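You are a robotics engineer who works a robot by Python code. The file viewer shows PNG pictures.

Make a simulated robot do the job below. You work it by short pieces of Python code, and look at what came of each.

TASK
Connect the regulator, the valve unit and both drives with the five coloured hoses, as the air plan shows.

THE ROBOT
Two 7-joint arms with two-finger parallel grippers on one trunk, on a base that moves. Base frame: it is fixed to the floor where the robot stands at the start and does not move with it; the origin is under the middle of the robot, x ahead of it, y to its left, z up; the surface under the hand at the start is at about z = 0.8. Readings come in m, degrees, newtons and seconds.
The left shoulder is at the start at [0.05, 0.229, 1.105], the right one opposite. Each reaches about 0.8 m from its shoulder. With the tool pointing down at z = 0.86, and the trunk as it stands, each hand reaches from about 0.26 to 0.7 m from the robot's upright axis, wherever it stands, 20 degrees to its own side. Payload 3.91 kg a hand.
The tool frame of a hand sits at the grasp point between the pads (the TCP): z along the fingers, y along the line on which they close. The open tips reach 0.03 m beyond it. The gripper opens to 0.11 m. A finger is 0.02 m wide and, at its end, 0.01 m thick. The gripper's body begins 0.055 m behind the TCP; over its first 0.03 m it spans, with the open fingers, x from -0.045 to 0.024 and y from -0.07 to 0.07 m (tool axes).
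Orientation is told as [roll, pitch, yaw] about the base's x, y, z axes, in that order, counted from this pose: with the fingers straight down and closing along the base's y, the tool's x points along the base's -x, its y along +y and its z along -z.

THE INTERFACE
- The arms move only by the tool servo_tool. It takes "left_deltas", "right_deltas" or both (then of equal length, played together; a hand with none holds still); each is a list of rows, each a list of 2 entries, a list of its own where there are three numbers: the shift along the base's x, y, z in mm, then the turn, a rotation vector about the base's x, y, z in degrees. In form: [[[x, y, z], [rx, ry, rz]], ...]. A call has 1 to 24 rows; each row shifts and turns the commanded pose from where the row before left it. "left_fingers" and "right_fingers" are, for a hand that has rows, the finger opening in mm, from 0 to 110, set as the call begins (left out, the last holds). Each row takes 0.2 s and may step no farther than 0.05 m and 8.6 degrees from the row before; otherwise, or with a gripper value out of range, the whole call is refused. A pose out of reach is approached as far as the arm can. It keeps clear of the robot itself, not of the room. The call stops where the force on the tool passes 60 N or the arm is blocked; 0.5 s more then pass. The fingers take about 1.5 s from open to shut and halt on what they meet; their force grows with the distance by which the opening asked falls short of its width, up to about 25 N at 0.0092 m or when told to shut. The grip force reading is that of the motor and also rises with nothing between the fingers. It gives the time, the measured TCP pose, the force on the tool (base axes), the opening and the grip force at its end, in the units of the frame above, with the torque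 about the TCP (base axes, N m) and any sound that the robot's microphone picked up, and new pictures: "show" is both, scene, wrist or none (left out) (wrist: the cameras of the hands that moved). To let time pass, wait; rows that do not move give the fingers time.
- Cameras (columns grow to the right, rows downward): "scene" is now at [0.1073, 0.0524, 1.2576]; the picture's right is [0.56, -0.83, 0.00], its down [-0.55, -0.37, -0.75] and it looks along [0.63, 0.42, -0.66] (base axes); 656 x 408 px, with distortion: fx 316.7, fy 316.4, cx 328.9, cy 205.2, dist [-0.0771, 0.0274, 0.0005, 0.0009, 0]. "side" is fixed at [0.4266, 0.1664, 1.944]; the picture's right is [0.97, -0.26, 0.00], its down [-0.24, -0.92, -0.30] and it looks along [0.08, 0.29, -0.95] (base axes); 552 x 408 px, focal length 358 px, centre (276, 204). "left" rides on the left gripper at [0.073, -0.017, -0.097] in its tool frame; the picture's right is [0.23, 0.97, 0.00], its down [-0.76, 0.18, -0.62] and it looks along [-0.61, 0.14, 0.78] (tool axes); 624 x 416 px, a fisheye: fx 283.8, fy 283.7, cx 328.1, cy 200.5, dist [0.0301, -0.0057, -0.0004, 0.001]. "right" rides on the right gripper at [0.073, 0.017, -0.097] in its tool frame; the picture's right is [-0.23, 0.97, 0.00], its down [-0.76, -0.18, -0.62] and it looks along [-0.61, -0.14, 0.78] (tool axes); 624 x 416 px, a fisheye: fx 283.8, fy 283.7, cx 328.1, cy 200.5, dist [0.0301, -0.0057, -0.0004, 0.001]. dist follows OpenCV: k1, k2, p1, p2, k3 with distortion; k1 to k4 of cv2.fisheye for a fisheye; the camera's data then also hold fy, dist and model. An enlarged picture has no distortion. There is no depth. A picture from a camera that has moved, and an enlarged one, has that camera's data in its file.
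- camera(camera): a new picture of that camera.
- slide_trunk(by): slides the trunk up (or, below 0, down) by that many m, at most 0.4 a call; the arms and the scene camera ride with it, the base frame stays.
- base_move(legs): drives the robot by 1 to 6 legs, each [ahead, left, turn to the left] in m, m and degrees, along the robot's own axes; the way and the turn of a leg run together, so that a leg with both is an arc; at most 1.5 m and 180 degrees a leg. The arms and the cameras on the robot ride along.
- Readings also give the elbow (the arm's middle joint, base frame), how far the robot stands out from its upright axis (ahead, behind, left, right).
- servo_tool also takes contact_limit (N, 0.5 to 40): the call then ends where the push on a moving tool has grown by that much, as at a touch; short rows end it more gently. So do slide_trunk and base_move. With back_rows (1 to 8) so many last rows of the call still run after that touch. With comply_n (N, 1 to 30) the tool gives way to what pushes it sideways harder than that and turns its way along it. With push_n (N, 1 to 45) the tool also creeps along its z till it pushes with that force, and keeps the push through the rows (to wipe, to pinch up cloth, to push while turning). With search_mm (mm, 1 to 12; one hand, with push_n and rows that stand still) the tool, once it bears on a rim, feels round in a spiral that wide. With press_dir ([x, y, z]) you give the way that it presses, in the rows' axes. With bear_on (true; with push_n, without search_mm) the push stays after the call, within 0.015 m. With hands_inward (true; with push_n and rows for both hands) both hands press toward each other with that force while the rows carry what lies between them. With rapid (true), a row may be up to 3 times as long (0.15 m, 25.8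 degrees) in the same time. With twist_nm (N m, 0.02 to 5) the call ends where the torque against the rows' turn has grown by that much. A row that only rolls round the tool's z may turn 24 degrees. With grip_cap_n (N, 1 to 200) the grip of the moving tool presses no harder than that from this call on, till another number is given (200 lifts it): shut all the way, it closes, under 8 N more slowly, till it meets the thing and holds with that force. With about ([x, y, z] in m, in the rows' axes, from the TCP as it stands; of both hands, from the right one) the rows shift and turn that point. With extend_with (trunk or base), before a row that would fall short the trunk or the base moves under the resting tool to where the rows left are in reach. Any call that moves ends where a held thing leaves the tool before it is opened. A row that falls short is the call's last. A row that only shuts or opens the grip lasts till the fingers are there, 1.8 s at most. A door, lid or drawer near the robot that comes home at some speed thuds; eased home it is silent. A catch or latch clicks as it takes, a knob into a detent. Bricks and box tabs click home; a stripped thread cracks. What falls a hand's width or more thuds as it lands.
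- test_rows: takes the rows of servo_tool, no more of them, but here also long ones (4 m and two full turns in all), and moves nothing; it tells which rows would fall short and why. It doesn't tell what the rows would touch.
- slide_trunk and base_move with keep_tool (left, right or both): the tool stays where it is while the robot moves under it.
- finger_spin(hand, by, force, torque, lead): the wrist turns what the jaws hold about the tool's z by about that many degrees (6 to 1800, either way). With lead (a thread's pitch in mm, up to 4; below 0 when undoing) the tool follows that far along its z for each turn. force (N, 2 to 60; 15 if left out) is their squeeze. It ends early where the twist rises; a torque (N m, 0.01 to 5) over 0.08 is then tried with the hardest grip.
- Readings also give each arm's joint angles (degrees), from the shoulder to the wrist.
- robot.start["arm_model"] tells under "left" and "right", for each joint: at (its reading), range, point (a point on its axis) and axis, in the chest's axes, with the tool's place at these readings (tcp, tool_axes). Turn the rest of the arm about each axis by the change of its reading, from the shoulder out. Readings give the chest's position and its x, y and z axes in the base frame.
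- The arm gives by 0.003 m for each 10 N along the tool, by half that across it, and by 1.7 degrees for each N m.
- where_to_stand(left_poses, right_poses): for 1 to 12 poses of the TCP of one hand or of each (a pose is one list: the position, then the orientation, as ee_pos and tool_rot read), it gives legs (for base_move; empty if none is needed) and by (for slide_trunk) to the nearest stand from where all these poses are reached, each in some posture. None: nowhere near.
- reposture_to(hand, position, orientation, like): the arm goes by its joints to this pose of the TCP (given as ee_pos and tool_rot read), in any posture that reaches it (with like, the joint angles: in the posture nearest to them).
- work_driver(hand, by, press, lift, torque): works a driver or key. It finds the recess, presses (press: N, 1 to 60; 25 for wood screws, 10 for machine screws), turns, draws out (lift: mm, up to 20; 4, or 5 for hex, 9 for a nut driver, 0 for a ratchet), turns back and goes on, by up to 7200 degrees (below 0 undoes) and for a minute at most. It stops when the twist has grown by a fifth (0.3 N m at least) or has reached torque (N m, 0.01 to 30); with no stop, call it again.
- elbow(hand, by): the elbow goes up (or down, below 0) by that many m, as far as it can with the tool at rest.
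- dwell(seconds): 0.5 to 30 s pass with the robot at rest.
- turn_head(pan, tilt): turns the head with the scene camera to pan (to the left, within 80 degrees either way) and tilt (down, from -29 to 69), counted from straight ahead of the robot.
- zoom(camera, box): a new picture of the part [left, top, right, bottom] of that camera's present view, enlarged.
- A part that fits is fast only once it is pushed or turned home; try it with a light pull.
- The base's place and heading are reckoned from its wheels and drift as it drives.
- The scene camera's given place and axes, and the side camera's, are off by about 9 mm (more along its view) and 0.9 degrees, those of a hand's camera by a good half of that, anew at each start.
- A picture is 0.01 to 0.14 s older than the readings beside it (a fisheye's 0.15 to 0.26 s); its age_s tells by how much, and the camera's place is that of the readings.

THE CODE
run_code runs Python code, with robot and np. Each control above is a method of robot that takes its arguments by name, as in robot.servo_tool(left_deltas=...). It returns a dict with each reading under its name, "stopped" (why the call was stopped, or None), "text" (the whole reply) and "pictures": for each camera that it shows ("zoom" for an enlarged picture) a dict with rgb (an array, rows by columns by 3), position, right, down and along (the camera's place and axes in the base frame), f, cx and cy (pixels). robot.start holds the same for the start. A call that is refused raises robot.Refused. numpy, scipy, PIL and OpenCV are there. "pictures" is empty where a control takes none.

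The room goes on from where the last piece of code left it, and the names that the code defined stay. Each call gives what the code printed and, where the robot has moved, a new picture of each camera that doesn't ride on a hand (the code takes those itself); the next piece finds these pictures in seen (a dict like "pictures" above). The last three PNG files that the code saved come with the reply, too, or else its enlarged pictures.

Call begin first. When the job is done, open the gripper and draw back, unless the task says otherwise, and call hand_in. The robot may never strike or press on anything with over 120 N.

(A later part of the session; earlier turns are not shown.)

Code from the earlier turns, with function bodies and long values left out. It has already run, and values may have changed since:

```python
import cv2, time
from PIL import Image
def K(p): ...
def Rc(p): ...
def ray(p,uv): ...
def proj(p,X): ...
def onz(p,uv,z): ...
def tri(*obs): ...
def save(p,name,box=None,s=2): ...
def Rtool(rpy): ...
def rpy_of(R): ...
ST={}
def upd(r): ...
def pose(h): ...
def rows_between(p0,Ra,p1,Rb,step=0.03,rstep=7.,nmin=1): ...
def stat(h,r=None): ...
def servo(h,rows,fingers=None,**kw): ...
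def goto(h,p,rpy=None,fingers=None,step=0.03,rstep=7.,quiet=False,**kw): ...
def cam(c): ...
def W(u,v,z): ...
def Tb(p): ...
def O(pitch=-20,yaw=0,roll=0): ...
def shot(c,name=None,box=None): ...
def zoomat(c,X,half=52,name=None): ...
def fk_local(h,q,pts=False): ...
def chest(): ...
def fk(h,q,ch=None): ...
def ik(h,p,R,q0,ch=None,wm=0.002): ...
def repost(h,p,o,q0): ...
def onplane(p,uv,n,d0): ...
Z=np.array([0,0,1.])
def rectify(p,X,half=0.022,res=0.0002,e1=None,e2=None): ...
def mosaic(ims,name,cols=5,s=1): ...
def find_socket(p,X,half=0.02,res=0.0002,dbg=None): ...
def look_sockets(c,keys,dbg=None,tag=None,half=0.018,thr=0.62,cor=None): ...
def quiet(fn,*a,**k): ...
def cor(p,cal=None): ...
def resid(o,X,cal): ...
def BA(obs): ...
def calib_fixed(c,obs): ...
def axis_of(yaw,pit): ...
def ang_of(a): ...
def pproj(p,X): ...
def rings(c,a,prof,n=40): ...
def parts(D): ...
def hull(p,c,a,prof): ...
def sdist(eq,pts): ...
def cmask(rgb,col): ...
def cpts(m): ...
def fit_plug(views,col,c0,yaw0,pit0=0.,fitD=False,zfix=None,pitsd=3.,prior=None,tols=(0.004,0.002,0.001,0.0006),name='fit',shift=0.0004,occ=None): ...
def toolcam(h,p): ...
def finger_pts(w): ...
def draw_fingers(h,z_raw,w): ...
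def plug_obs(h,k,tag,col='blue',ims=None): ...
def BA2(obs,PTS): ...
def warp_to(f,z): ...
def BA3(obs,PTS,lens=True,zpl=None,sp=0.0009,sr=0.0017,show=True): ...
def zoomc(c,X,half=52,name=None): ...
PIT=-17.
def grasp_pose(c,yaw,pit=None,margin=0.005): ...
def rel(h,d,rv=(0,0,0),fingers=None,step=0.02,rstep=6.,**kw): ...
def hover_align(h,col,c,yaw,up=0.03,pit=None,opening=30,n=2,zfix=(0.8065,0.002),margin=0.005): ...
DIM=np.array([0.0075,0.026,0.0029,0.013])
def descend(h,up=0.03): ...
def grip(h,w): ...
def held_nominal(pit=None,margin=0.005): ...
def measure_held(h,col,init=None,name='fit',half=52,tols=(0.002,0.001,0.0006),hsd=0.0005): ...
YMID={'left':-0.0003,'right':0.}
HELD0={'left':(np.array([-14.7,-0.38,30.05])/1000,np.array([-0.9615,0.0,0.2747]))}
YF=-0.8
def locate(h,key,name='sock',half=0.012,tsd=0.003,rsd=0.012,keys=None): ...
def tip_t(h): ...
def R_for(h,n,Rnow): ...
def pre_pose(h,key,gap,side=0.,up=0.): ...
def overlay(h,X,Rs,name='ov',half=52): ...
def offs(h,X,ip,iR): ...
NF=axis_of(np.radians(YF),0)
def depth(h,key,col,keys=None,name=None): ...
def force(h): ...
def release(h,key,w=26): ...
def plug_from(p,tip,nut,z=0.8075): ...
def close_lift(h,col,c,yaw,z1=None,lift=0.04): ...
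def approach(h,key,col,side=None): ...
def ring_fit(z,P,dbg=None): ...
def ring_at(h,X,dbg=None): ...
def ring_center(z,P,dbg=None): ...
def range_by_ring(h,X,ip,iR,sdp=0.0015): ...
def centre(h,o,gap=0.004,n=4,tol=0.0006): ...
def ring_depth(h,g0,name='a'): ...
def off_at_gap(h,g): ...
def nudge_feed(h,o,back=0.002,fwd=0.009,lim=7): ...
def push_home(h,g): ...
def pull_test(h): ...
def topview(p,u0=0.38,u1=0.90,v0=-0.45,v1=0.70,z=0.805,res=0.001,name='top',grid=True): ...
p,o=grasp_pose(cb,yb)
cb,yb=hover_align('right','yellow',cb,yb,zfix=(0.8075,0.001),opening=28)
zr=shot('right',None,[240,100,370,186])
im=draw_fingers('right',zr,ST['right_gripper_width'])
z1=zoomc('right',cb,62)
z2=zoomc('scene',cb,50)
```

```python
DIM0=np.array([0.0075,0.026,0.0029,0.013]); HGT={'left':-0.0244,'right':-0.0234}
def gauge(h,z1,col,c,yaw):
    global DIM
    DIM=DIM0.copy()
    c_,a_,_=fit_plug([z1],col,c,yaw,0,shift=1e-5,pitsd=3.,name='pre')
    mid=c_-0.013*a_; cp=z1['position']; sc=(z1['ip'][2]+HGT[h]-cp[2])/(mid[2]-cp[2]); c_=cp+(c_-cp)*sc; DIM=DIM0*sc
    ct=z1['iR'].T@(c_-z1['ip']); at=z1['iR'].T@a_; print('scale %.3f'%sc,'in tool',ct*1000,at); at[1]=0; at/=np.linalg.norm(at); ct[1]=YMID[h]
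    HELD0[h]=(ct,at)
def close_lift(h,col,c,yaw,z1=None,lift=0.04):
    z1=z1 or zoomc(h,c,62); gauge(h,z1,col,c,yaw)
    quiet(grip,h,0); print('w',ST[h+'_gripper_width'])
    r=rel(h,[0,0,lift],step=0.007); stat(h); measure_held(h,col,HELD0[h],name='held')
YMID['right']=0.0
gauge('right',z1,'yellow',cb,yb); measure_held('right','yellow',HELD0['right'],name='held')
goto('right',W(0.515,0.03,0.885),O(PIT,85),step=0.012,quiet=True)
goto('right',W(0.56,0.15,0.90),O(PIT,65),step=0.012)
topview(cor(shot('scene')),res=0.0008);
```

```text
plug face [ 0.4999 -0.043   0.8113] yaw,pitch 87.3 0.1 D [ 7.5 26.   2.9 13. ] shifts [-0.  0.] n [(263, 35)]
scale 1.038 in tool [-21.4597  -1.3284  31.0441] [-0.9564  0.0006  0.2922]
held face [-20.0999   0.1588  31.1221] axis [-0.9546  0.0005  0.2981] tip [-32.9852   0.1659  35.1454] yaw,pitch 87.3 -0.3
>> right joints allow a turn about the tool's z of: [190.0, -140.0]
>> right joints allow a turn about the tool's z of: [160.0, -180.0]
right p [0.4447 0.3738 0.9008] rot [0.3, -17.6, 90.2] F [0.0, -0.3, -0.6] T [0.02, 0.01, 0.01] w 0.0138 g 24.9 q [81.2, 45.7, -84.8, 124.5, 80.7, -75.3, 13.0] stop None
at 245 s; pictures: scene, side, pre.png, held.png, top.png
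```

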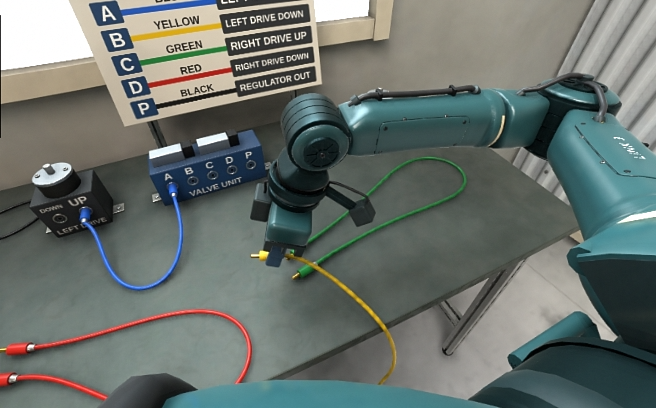

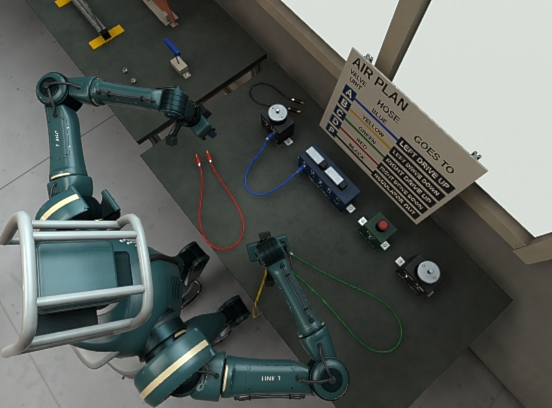

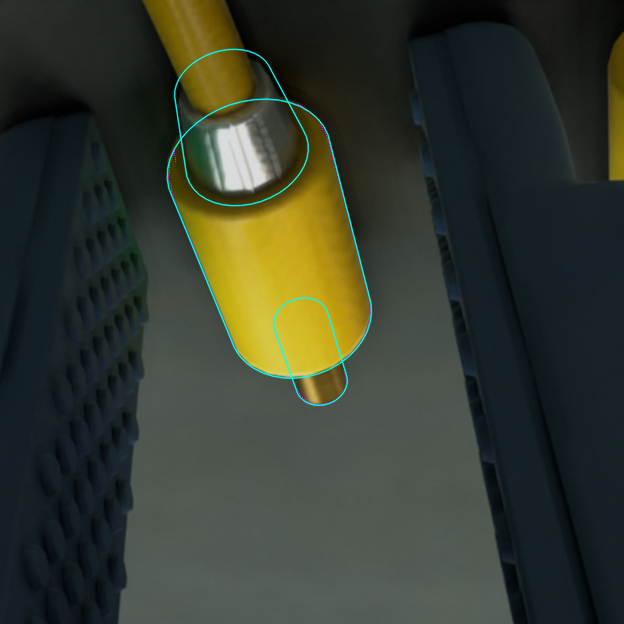

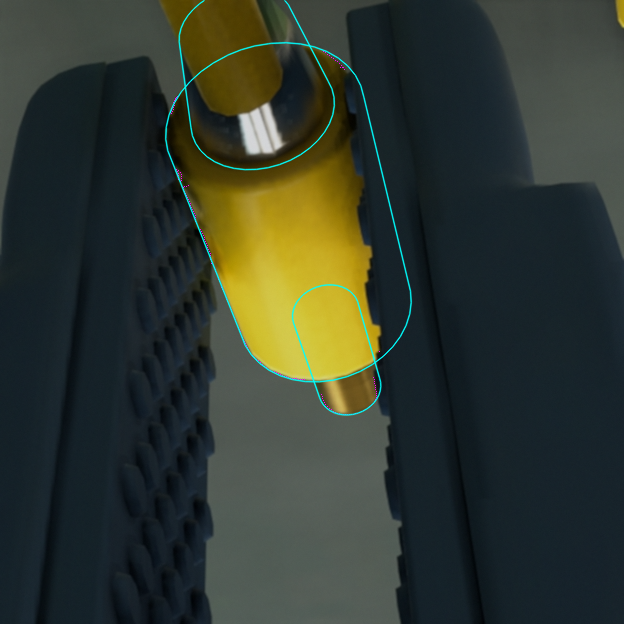

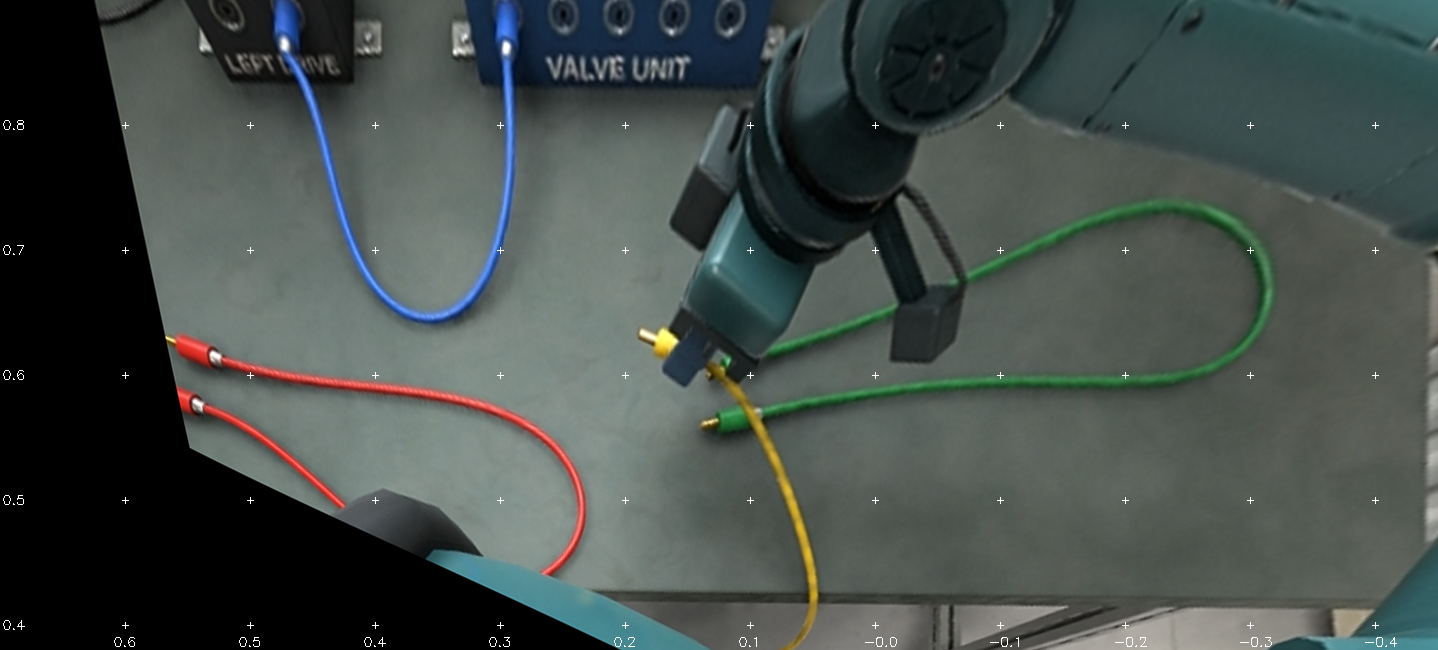

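```python
z=shot('side',None,[200,230,330,350]); save(z,'a',s=1.5)
save(shot('right'),'b',s=1.5)
quiet(goto,'left',W(0.50,0.50,0.95),O(-10,-95)); save(shot('left'),'c',s=1.5); stat('left')
```

```text
left p [0.2434 0.6627 0.949 ] rot [-0.1, -9.9, -69.9] F [0.3, -0.6, -0.6] T [0.0, 0.01, 0.0] w 0.0257 g 0.0 q [104.8, 76.5, -99.3, 133.6, 102.2, -83.5, -37.9] stop None
at 253 s; pictures: scene, side, a.png, b.png, c.png
```

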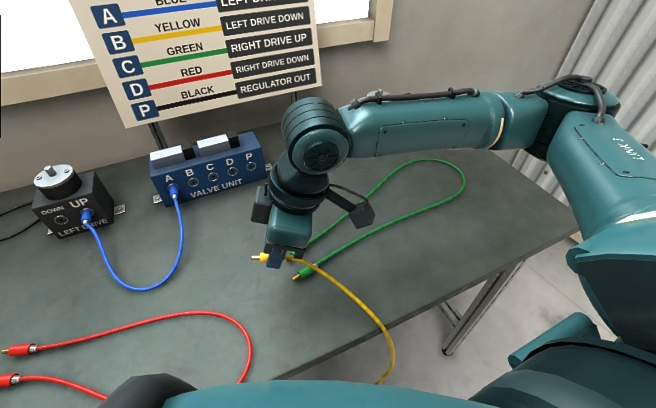

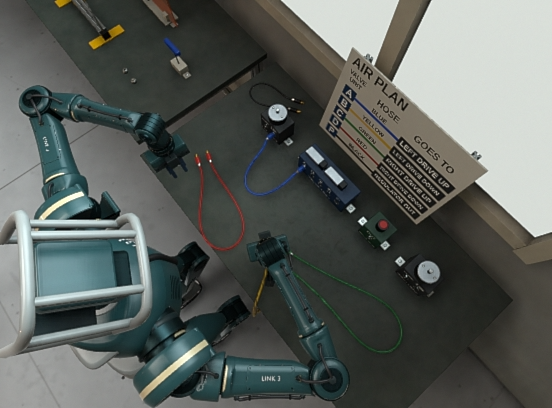

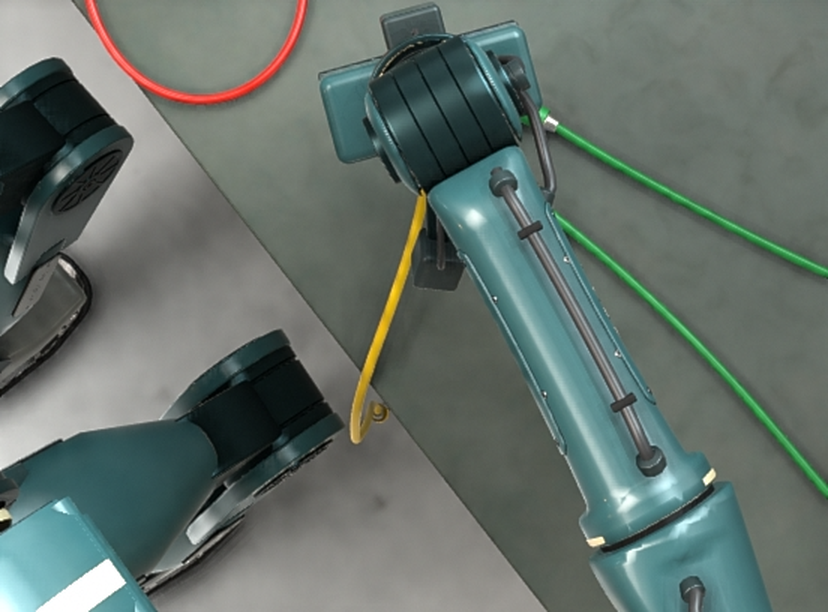

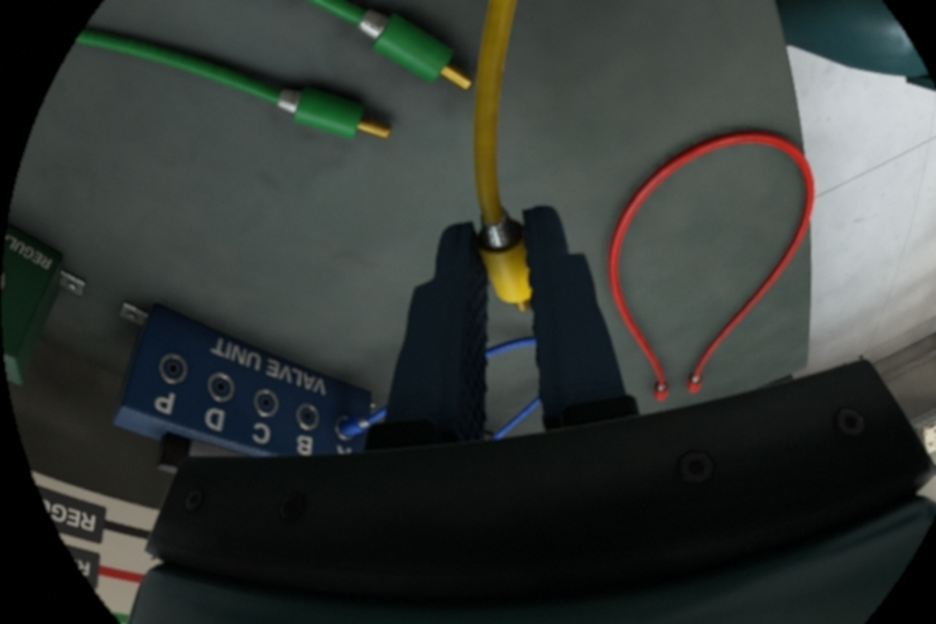

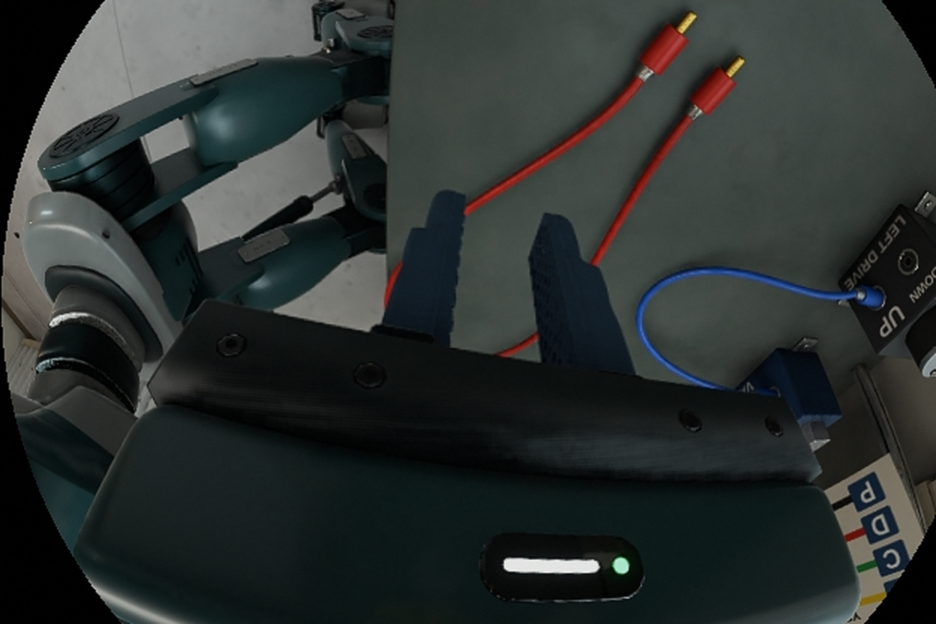

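```python
quiet(goto,'left',W(0.60,0.58,0.98),O(-17,-40))
wp=[(W(0.58,0.14,1.10),O(-55,60)),(W(0.60,0.14,1.30),O(-85,55)),(W(0.62,0.16,1.48),O(-100,55))]
q=np.array(ST['right_joint angles'])
for p,o in wp:
    q,e,er,m=ik('right',p,Rtool(o),q); print(q.round(0),e,er,m,Tb(fk('right',q)[2][3]))
p0,Ra=pose('right'); rows=[]
for p,o in wp: rows+=rows_between(p0,Ra,p,Rtool(o),0.05,8); p0,Ra=p,Rtool(o)
print(robot.test_rows(right_deltas=rows)['text'])
goto('right',*wp[0],step=0.015,rstep=4)
upd(robot.turn_head(pan=-5,tilt=35))
```

```text
[ 80.  61. -56. 131.  94. -58.  11.] 1.2304164278868022e-05 0.0027367545032745805 13.398188366186247 [ 0.3903 -0.2469  1.0893]
[ 85.  52. -37. 120.  89. -52.  21.] 4.812432598828516e-06 0.0007782643146298462 23.518853233397465 [ 0.4294 -0.2195  1.105 ]
[104.  32. -34.  95.  82. -54.  19.] 6.039500322950771e-07 0.00045466846939062926 49.48673756979706 [ 0.4857 -0.1387  1.1852]
every row is in reach
>> right joints allow a turn about the tool's z of: [160.0, -180.0]
right p [0.4662 0.3722 1.0992] rot [0.4, -54.6, 84.5] F [0.4, -0.1, -0.4] T [-0.01, 0.03, -0.02] w 0.0138 g 24.9 q [85.7, 62.7, -61.8, 130.4, 95.8, -55.8, 10.9] stop None
at 261 s; pictures: scene, side
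```

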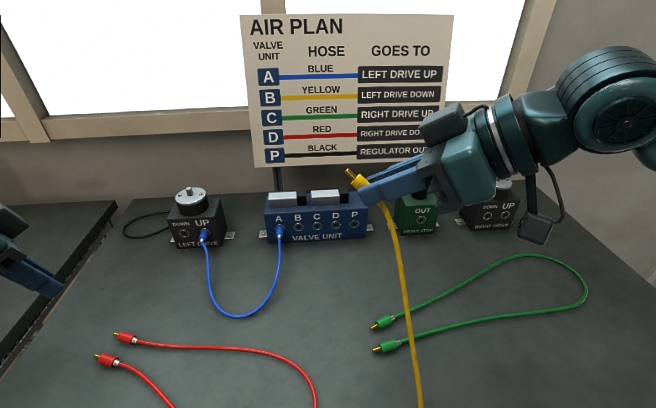

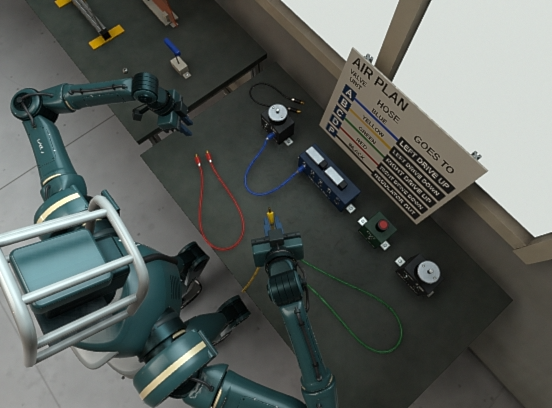

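```python
goto('right',W(0.56,0.14,1.30),O(-85,55),step=0.012,rstep=4,contact_limit=5)
if not ST['stopped']: goto('right',W(0.54,0.16,1.50),O(-100,55),step=0.012,rstep=4,contact_limit=5)
upd(robot.turn_head(pan=-10,tilt=42)); upd(robot.dwell(seconds=2))
save(shot('left'),'a',s=1.5)
```

```text
>> right joints allow a turn about the tool's z of: [140.0, -200.0]
right p [0.4488 0.3649 1.3008] rot [0.4, -85.3, 79.7] F [-0.6, 0.0, 0.1] T [-0.02, -0.01, 0.01] w 0.0138 g 25.3 q [99.2, 61.8, -49.9, 126.4, 94.1, -43.7, 27.1] stop None
>> right joints allow a turn about the tool's z of: [140.0, -200.0]
right p [0.421  0.3727 1.4994] rot [179.9, -80.4, -100.3] F [-0.4, 0.0, 0.0] T [0.02, 0.01, 0.02] w 0.0138 g 25.0 q [119.4, 42.2, -46.5, 101.5, 89.5, -50.6, 32.3] stop None
at 283 s; pictures: scene, side, a.png
```

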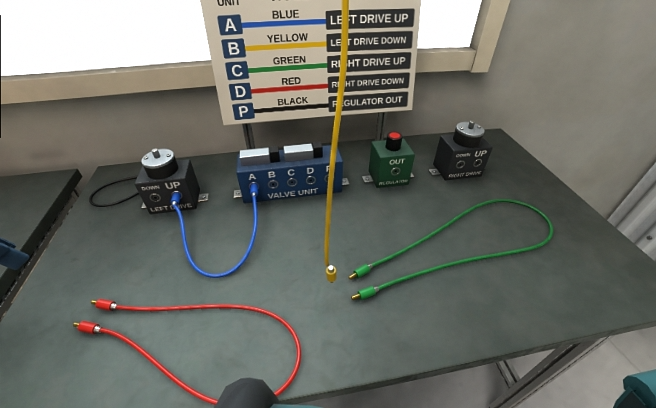

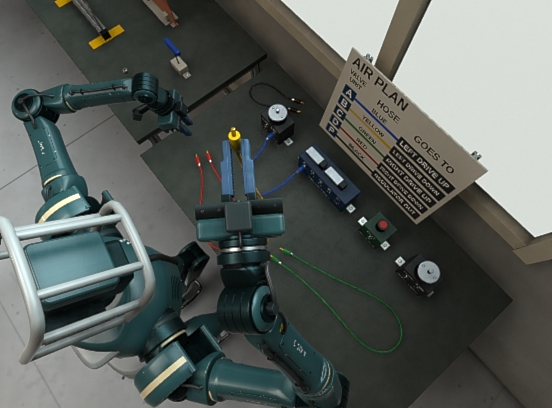

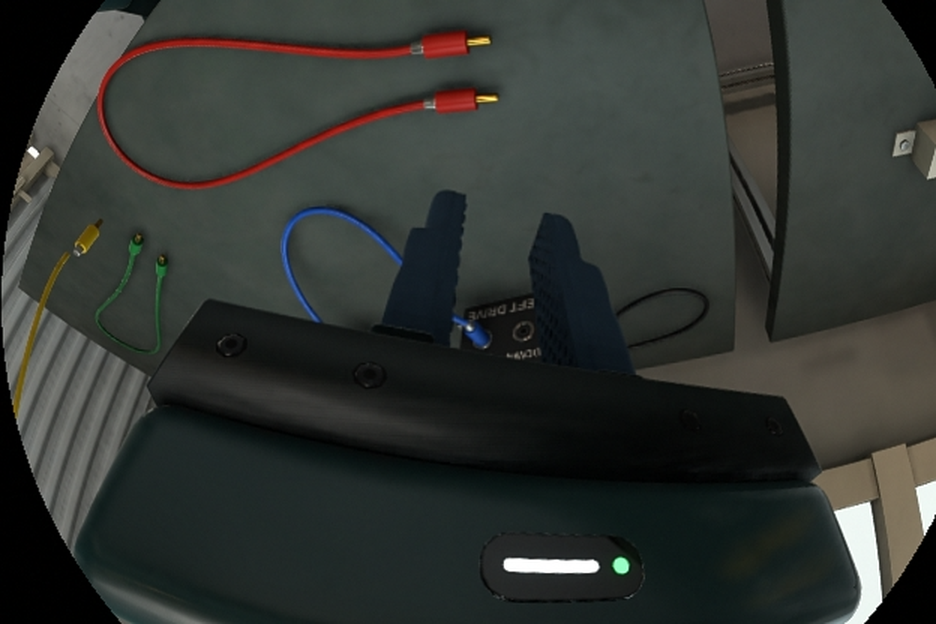

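```python
sc=cor(shot('scene')); lf=cor(shot('left'))
Xt,e=tri((sc,(332,282)),(lf,(100/1.5,220/1.5))); print('free tip',Tb(Xt),e,'hand',Tb(pose('right')[0]))
q0=np.array(ST['right_joint angles']); c0,Rch=chest()
for dz in(0,0.15):
  for (u,v,hd) in((0.66,0.42,70),(0.67,0.48,70),(0.68,0.53,70),(0.68,0.53,55),(0.64,0.56,60)):
    q,e,er,m=ik('right',W(u,v,1.46),Rtool(O(-100,hd)),q0,ch=(c0+[0,0,dz],Rch)); print(dz,u,v,hd,q.round(0),round(e,3),round(er,1),round(m))
```

```text
free tip [0.5274 0.1798 0.8635] [0.0243 0.0243] hand [0.5392 0.1599 1.4992]
0 0.66 0.42 70 [114.   1. -59.  64.  95. -28.   5.] 0.0 0.0 24
0 0.67 0.48 70 [118. -10. -62.  48. 105. -25.  -5.] 0.0 0.0 13
0 0.68 0.53 70 [126. -23. -74.  24. 142. -25. -33.] 0.001 0.1 0
0 0.68 0.53 55 [129. -21. -77.  36.  81. -20.  30.] 0.0 0.0 2
0 0.64 0.56 60 [131. -23. -77.  37.  85. -18.  30.] 0.0 0.0 0
0.15 0.66 0.42 70 [101.  11. -71.  89.  57. -15.  41.] 0.0 0.0 34
0.15 0.67 0.48 70 [105.   1. -77.  77.  50. -10.  50.] 0.0 0.0 24
0.15 0.68 0.53 70 [109.  -8. -81.  63.  54.  -5.  49.] 0.0 0.0 15
0.15 0.68 0.53 55 [109. -10. -80.  69.  19. -27.  81.] 0.0 0.0 13
0.15 0.64 0.56 60 [111. -13. -80.  69.  18. -25.  85.] 0.0 0.0 10
at 287 s; pictures: none, as the robot has not moved
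```

```python
quiet(goto,'left',W(0.56,0.70,1.0),O(-17,-40))
quiet(goto,'right',W(0.55,0.17,1.53),O(-100,57),step=0.008)
goto('right',W(0.675,0.475,1.52),O(-100,62),step=0.008)
upd(robot.turn_head(pan=10,tilt=42)); upd(robot.dwell(seconds=3))
save(shot('left'),'a',s=1.5)
```

```text
>> right joints allow a turn about the tool's z of: [150.0, -200.0]
>> right joints allow a turn about the tool's z of: [170.0, -170.0]
right p [0.4098 0.7151 1.5175] rot [-179.4, -80.0, -93.7] F [-0.4, -0.6, -1.0] T [-0.02, -0.01, 0.01] w 0.0138 g 24.9 q [125.5, -17.6, -50.2, 32.4, 89.5, -32.4, -1.5] stop None
at 308 s; pictures: scene, side, a.png
```

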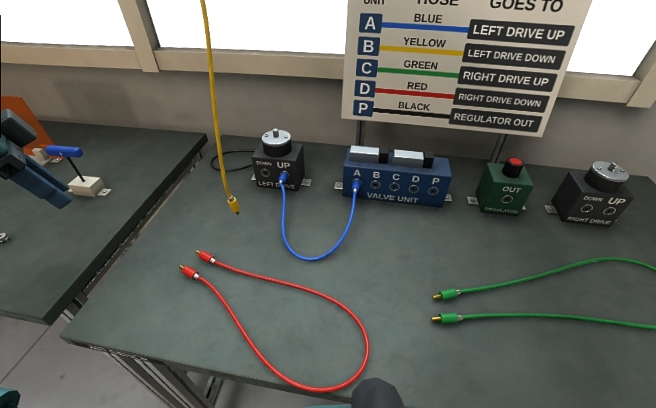

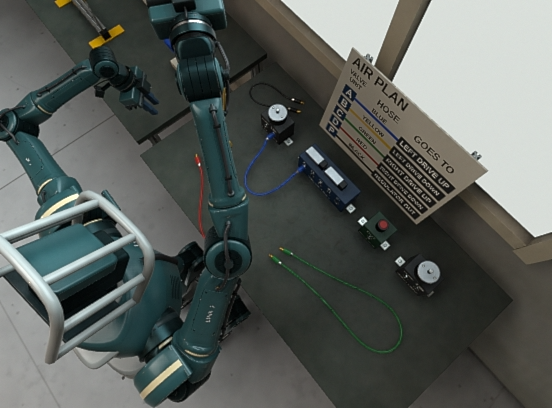

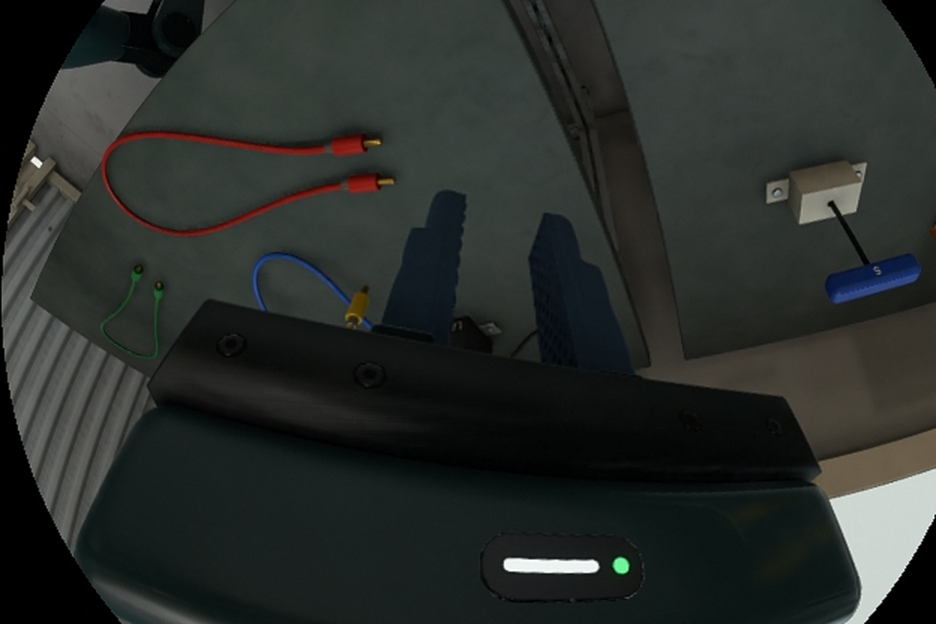

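```python
for i in range(4):
    f=shot('scene'); m=cmask(f['rgb'],'yellow'); m[:170]=0; m[:,300:]=0; m[235:]=0; ys,xs=np.nonzero(m); print(xs[ys>ys.max()-12].mean(),ys.max()); time.sleep(0.3)
quiet(goto,'right',W(0.68,0.48,1.425),O(-100,62),step=0.005)
goto('right',W(0.60,0.42,1.36),O(-100,62),step=0.006)
topview(cor(shot('scene')),0.38,0.9,0.0,0.7,res=0.0007);
```

```text
233.9814814814815 213
233.9814814814815 213
233.9724770642202 213
233.94495412844037 213
>> right joints allow a turn about the tool's z of: [160.0, -360.0]
right p [0.3657 0.6338 1.3618] rot [178.4, -80.3, -91.7] F [-0.6, -0.2, -0.9] T [-0.01, -0.01, -0.01] w 0.0138 g 25.0 q [101.2, 6.8, -59.0, 98.3, 39.7, -39.8, 55.3] stop None
at 317 s; pictures: scene, side, top.png
```

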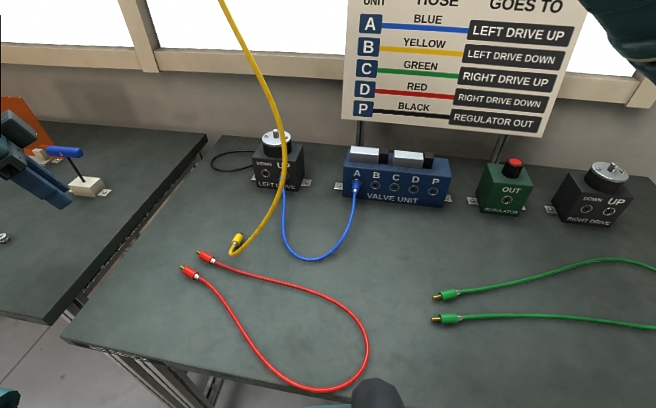

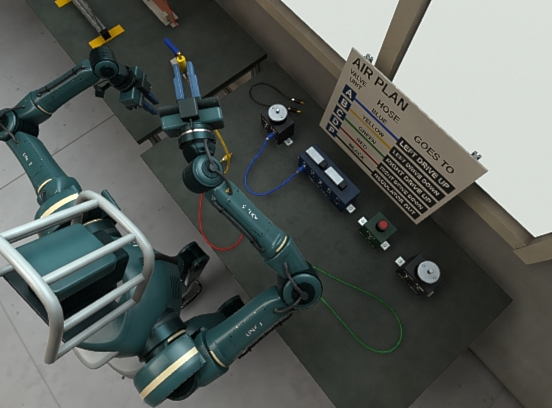

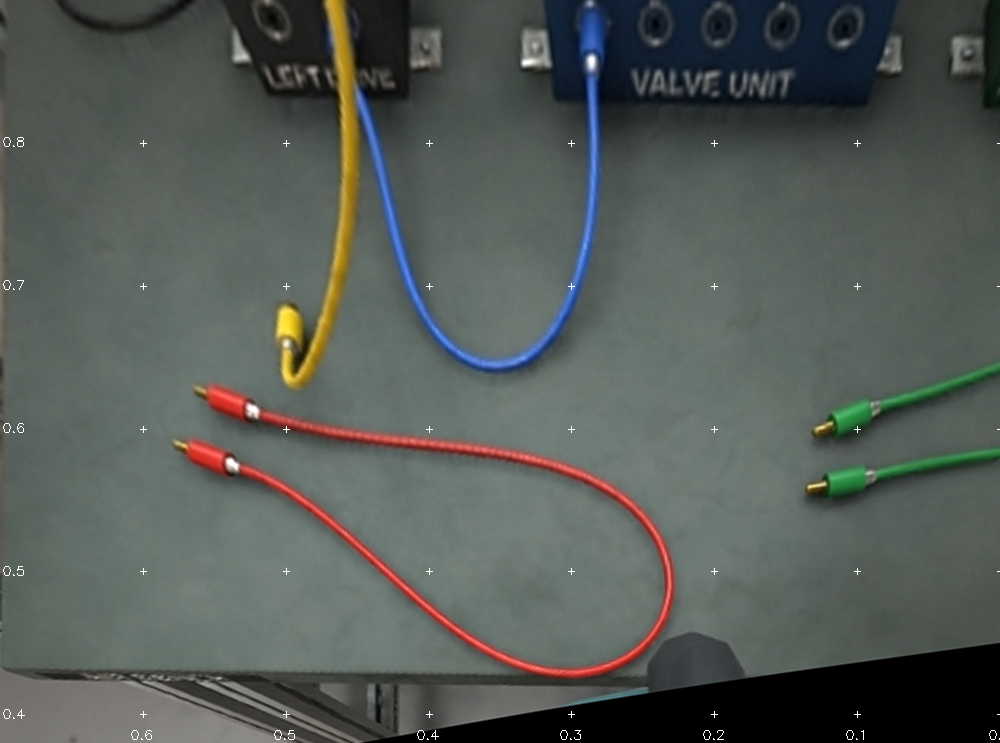

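```python
goto('right',W(0.55,0.32,1.27),O(-95,55),step=0.008,rstep=4)
goto('right',W(0.57,0.22,1.15),O(-80,30),step=0.008,rstep=4)
topview(cor(shot('scene')),0.38,0.9,0.0,0.7,res=0.0007);
```

```text
>> right joints allow a turn about the tool's z of: [160.0, -350.0]
right p [0.364  0.5221 1.2692] rot [179.4, -84.8, -99.2] F [0.1, 0.4, 0.3] T [-0.06, 0.01, -0.02] w 0.0138 g 25.0 q [92.0, 24.7, -57.5, 129.3, 34.6, -55.7, 64.5] stop None
>> right hand out of reach, approached as far as the arm can: row 20 (row 20: joint 4 at its end (1 is at the shoulder); short by 0.009 m and 1.0 degrees) | right joints allow a turn about the tool's z of: [170.0, -320.0]
right p [0.4235 0.4461 1.1565] rot [1.0, -80.5, 55.3] F [1.2, 0.8, -1.0] T [0.02, -0.01, 0.0] w 0.0138 g 24.7 q [87.2, 35.8, -64.7, 143.9, 30.7, -81.4, 72.6] stop None
at 326 s; pictures: scene, side, top.png
```

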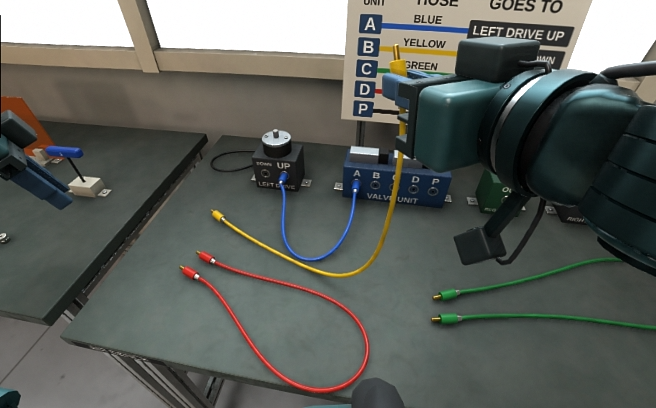

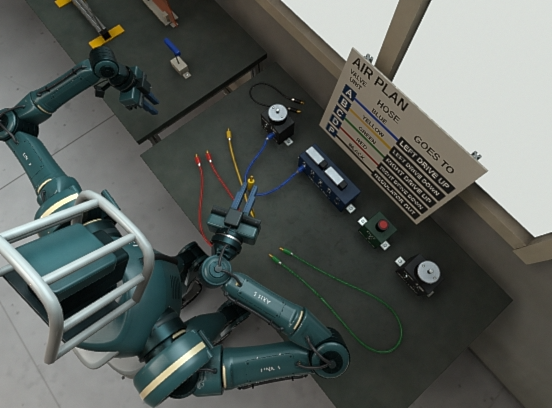

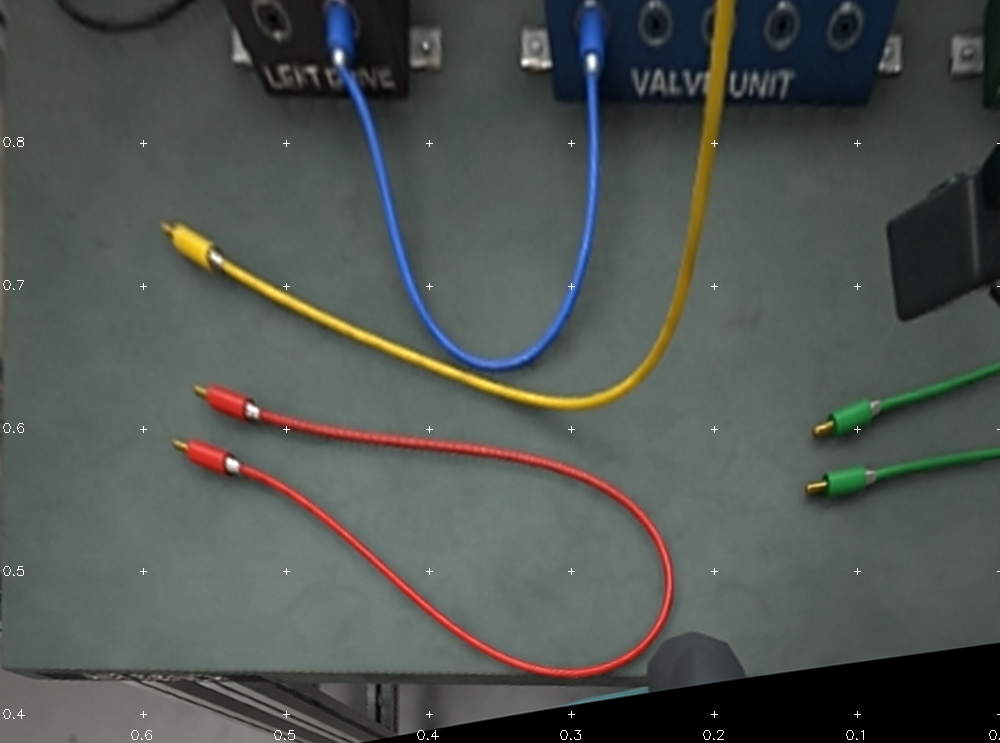

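```python
goto('right',W(0.68,0.21,1.04),O(-55,10),step=0.008,rstep=4)
goto('right',W(0.755,0.235,0.89),O(-17,YF),step=0.008,rstep=4)
measure_held('right','yellow',name='held')
topview(cor(shot('scene')),0.38,0.9,0.0,0.7,res=0.0007);
```

```text
>> right joints allow a turn about the tool's z of: [160.0, -300.0]
right p [0.526  0.4778 1.0405] rot [-0.1, -55.1, 35.4] F [0.1, 0.7, -0.4] T [0.02, 0.0, 0.0] w 0.0138 g 24.6 q [82.2, 27.1, -73.5, 119.7, 36.2, -91.2, 72.8] stop None
>> right joints allow a turn about the tool's z of: [150.0, -230.0]
right p [0.5873 0.534  0.89  ] rot [0.1, -16.9, 24.1] F [-0.2, -0.4, 0.1] T [-0.04, -0.02, 0.0] w 0.0138 g 25.1 q [76.5, 8.3, -74.5, 70.7, 58.2, -89.3, 58.9] stop None
held face [-20.3721   0.1832  31.309 ] axis [-0.9533 -0.0104  0.3022] tip [-33.2399   0.0432  35.3882] yaw,pitch -1.5 -0.7
at 335 s; pictures: scene, side, held.png, top.png
```

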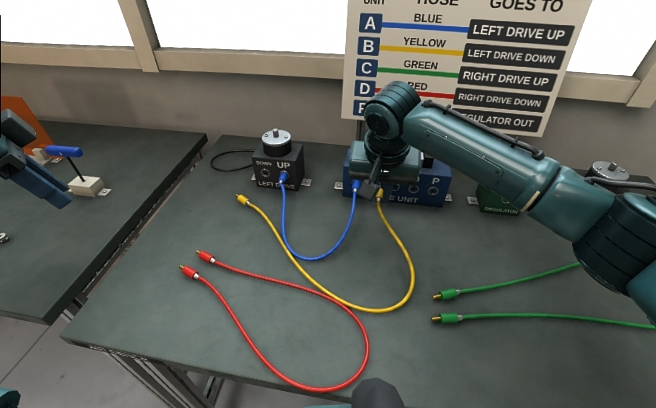

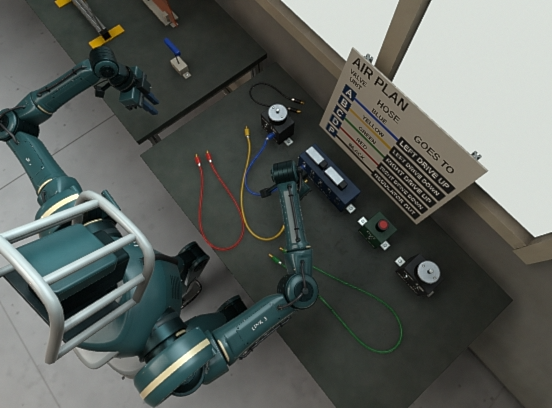

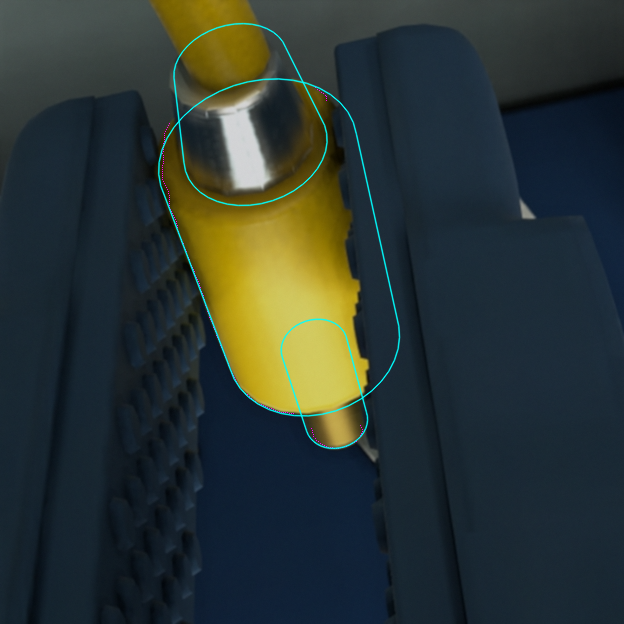

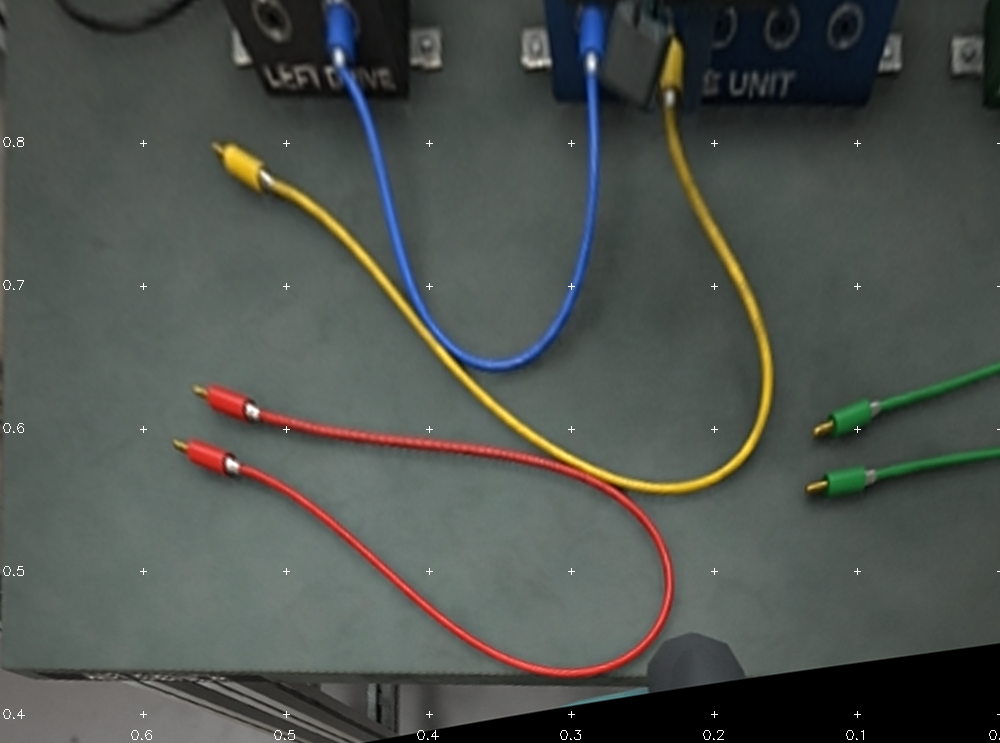

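```python
o=approach('right','B','yellow',side=0.005)
```

```text
>> right joints allow a turn about the tool's z of: [140.0, -230.0]
right p [0.5951 0.5501 0.8701] rot [0.0, -17.4, 24.5] F [0.5, -0.3, -0.7] T [0.04, 0.03, -0.03] w 0.0138 g 25.2 q [75.4, 4.6, -75.4, 63.5, 56.5, -85.4, 56.1] stop None
held face [-20.3533   0.1592  31.2919] axis [-0.9529 -0.01    0.3032] tip [-33.2163   0.024   35.3843] yaw,pitch -1.0 -0.3
locate B shift [-1.6  2.3  1.6] sd [0.8 0.2 0.5] rot [-0.14  0.    0.23] {'B': [-0.02, 0.01], 'D': [0.05, -0.01], 'P': [-0.03, 0.0]}
tip->socket [12.0579 -3.0891  2.2821]
at 337 s; pictures: scene, side, held.png, sock.png, ov.png
```

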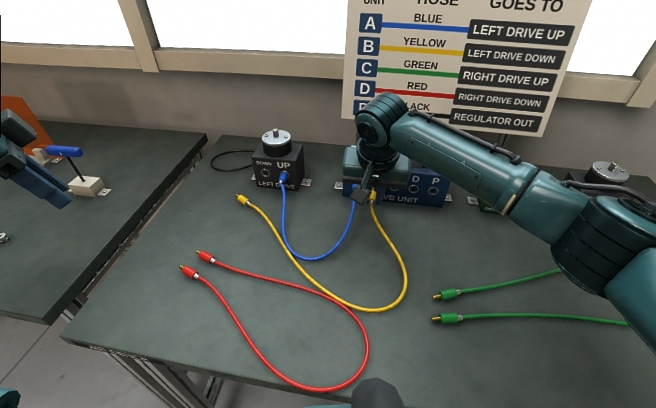

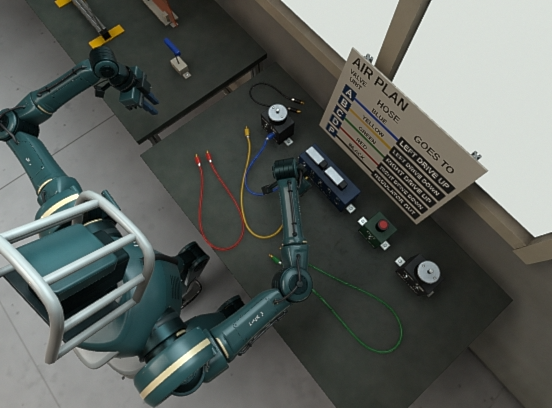

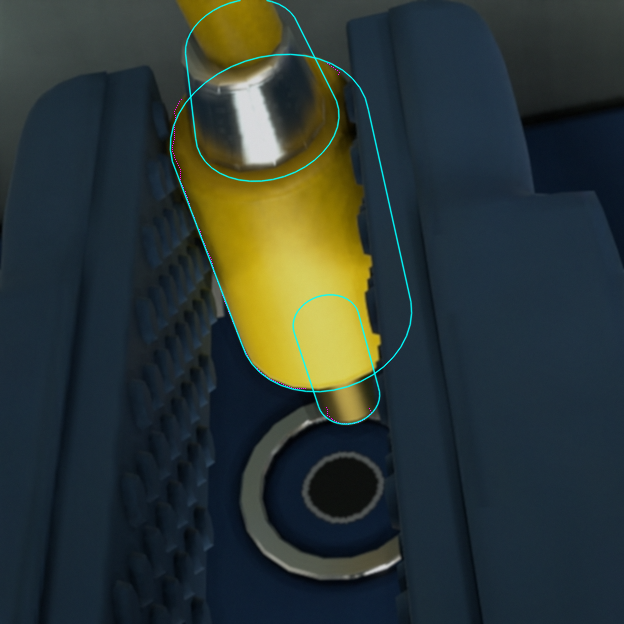

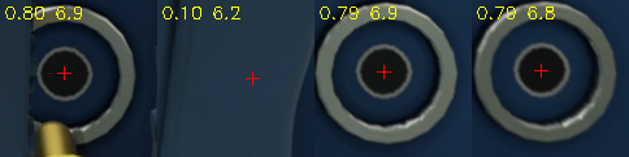

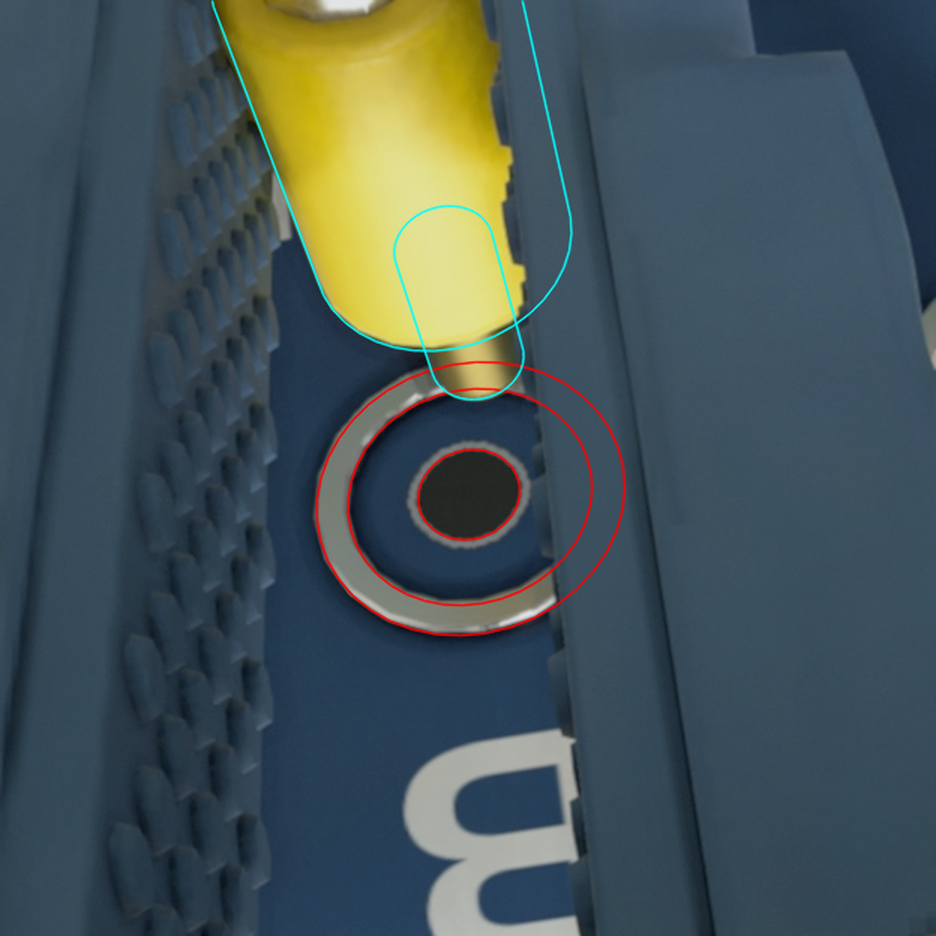

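```python
def feed(h,o,gap=0.006,depth=0.007):
    quiet(rel,h,o-gap*NF,step=0.003); p0=pose(h)[0]
    r=rel(h,NF*(gap+depth),step=0.001,contact_limit=7); mv=(pose(h)[0]-p0)@NF; print('moved',mv); stat(h)
    return ring_depth(h,gap-mv),r['stopped']
g,stp=feed('right',o)
```

```text
>> right joints allow a turn about the tool's z of: [150.0, -230.0]
moved 0.010587696678703509
right p [0.6118 0.5542 0.8716] rot [-0.1, -17.0, 24.5] F [-3.2, -2.6, -1.3] T [-0.08, 0.15, 0.02] w 0.0138 g 25.1 q [76.3, 2.7, -74.6, 57.5, 57.1, -84.2, 52.3] stop None
gap by ring -3.1 lat -0.1 n 42 F [-4.  -1.  -1.3]
at 341 s; pictures: scene, side, a.png
```

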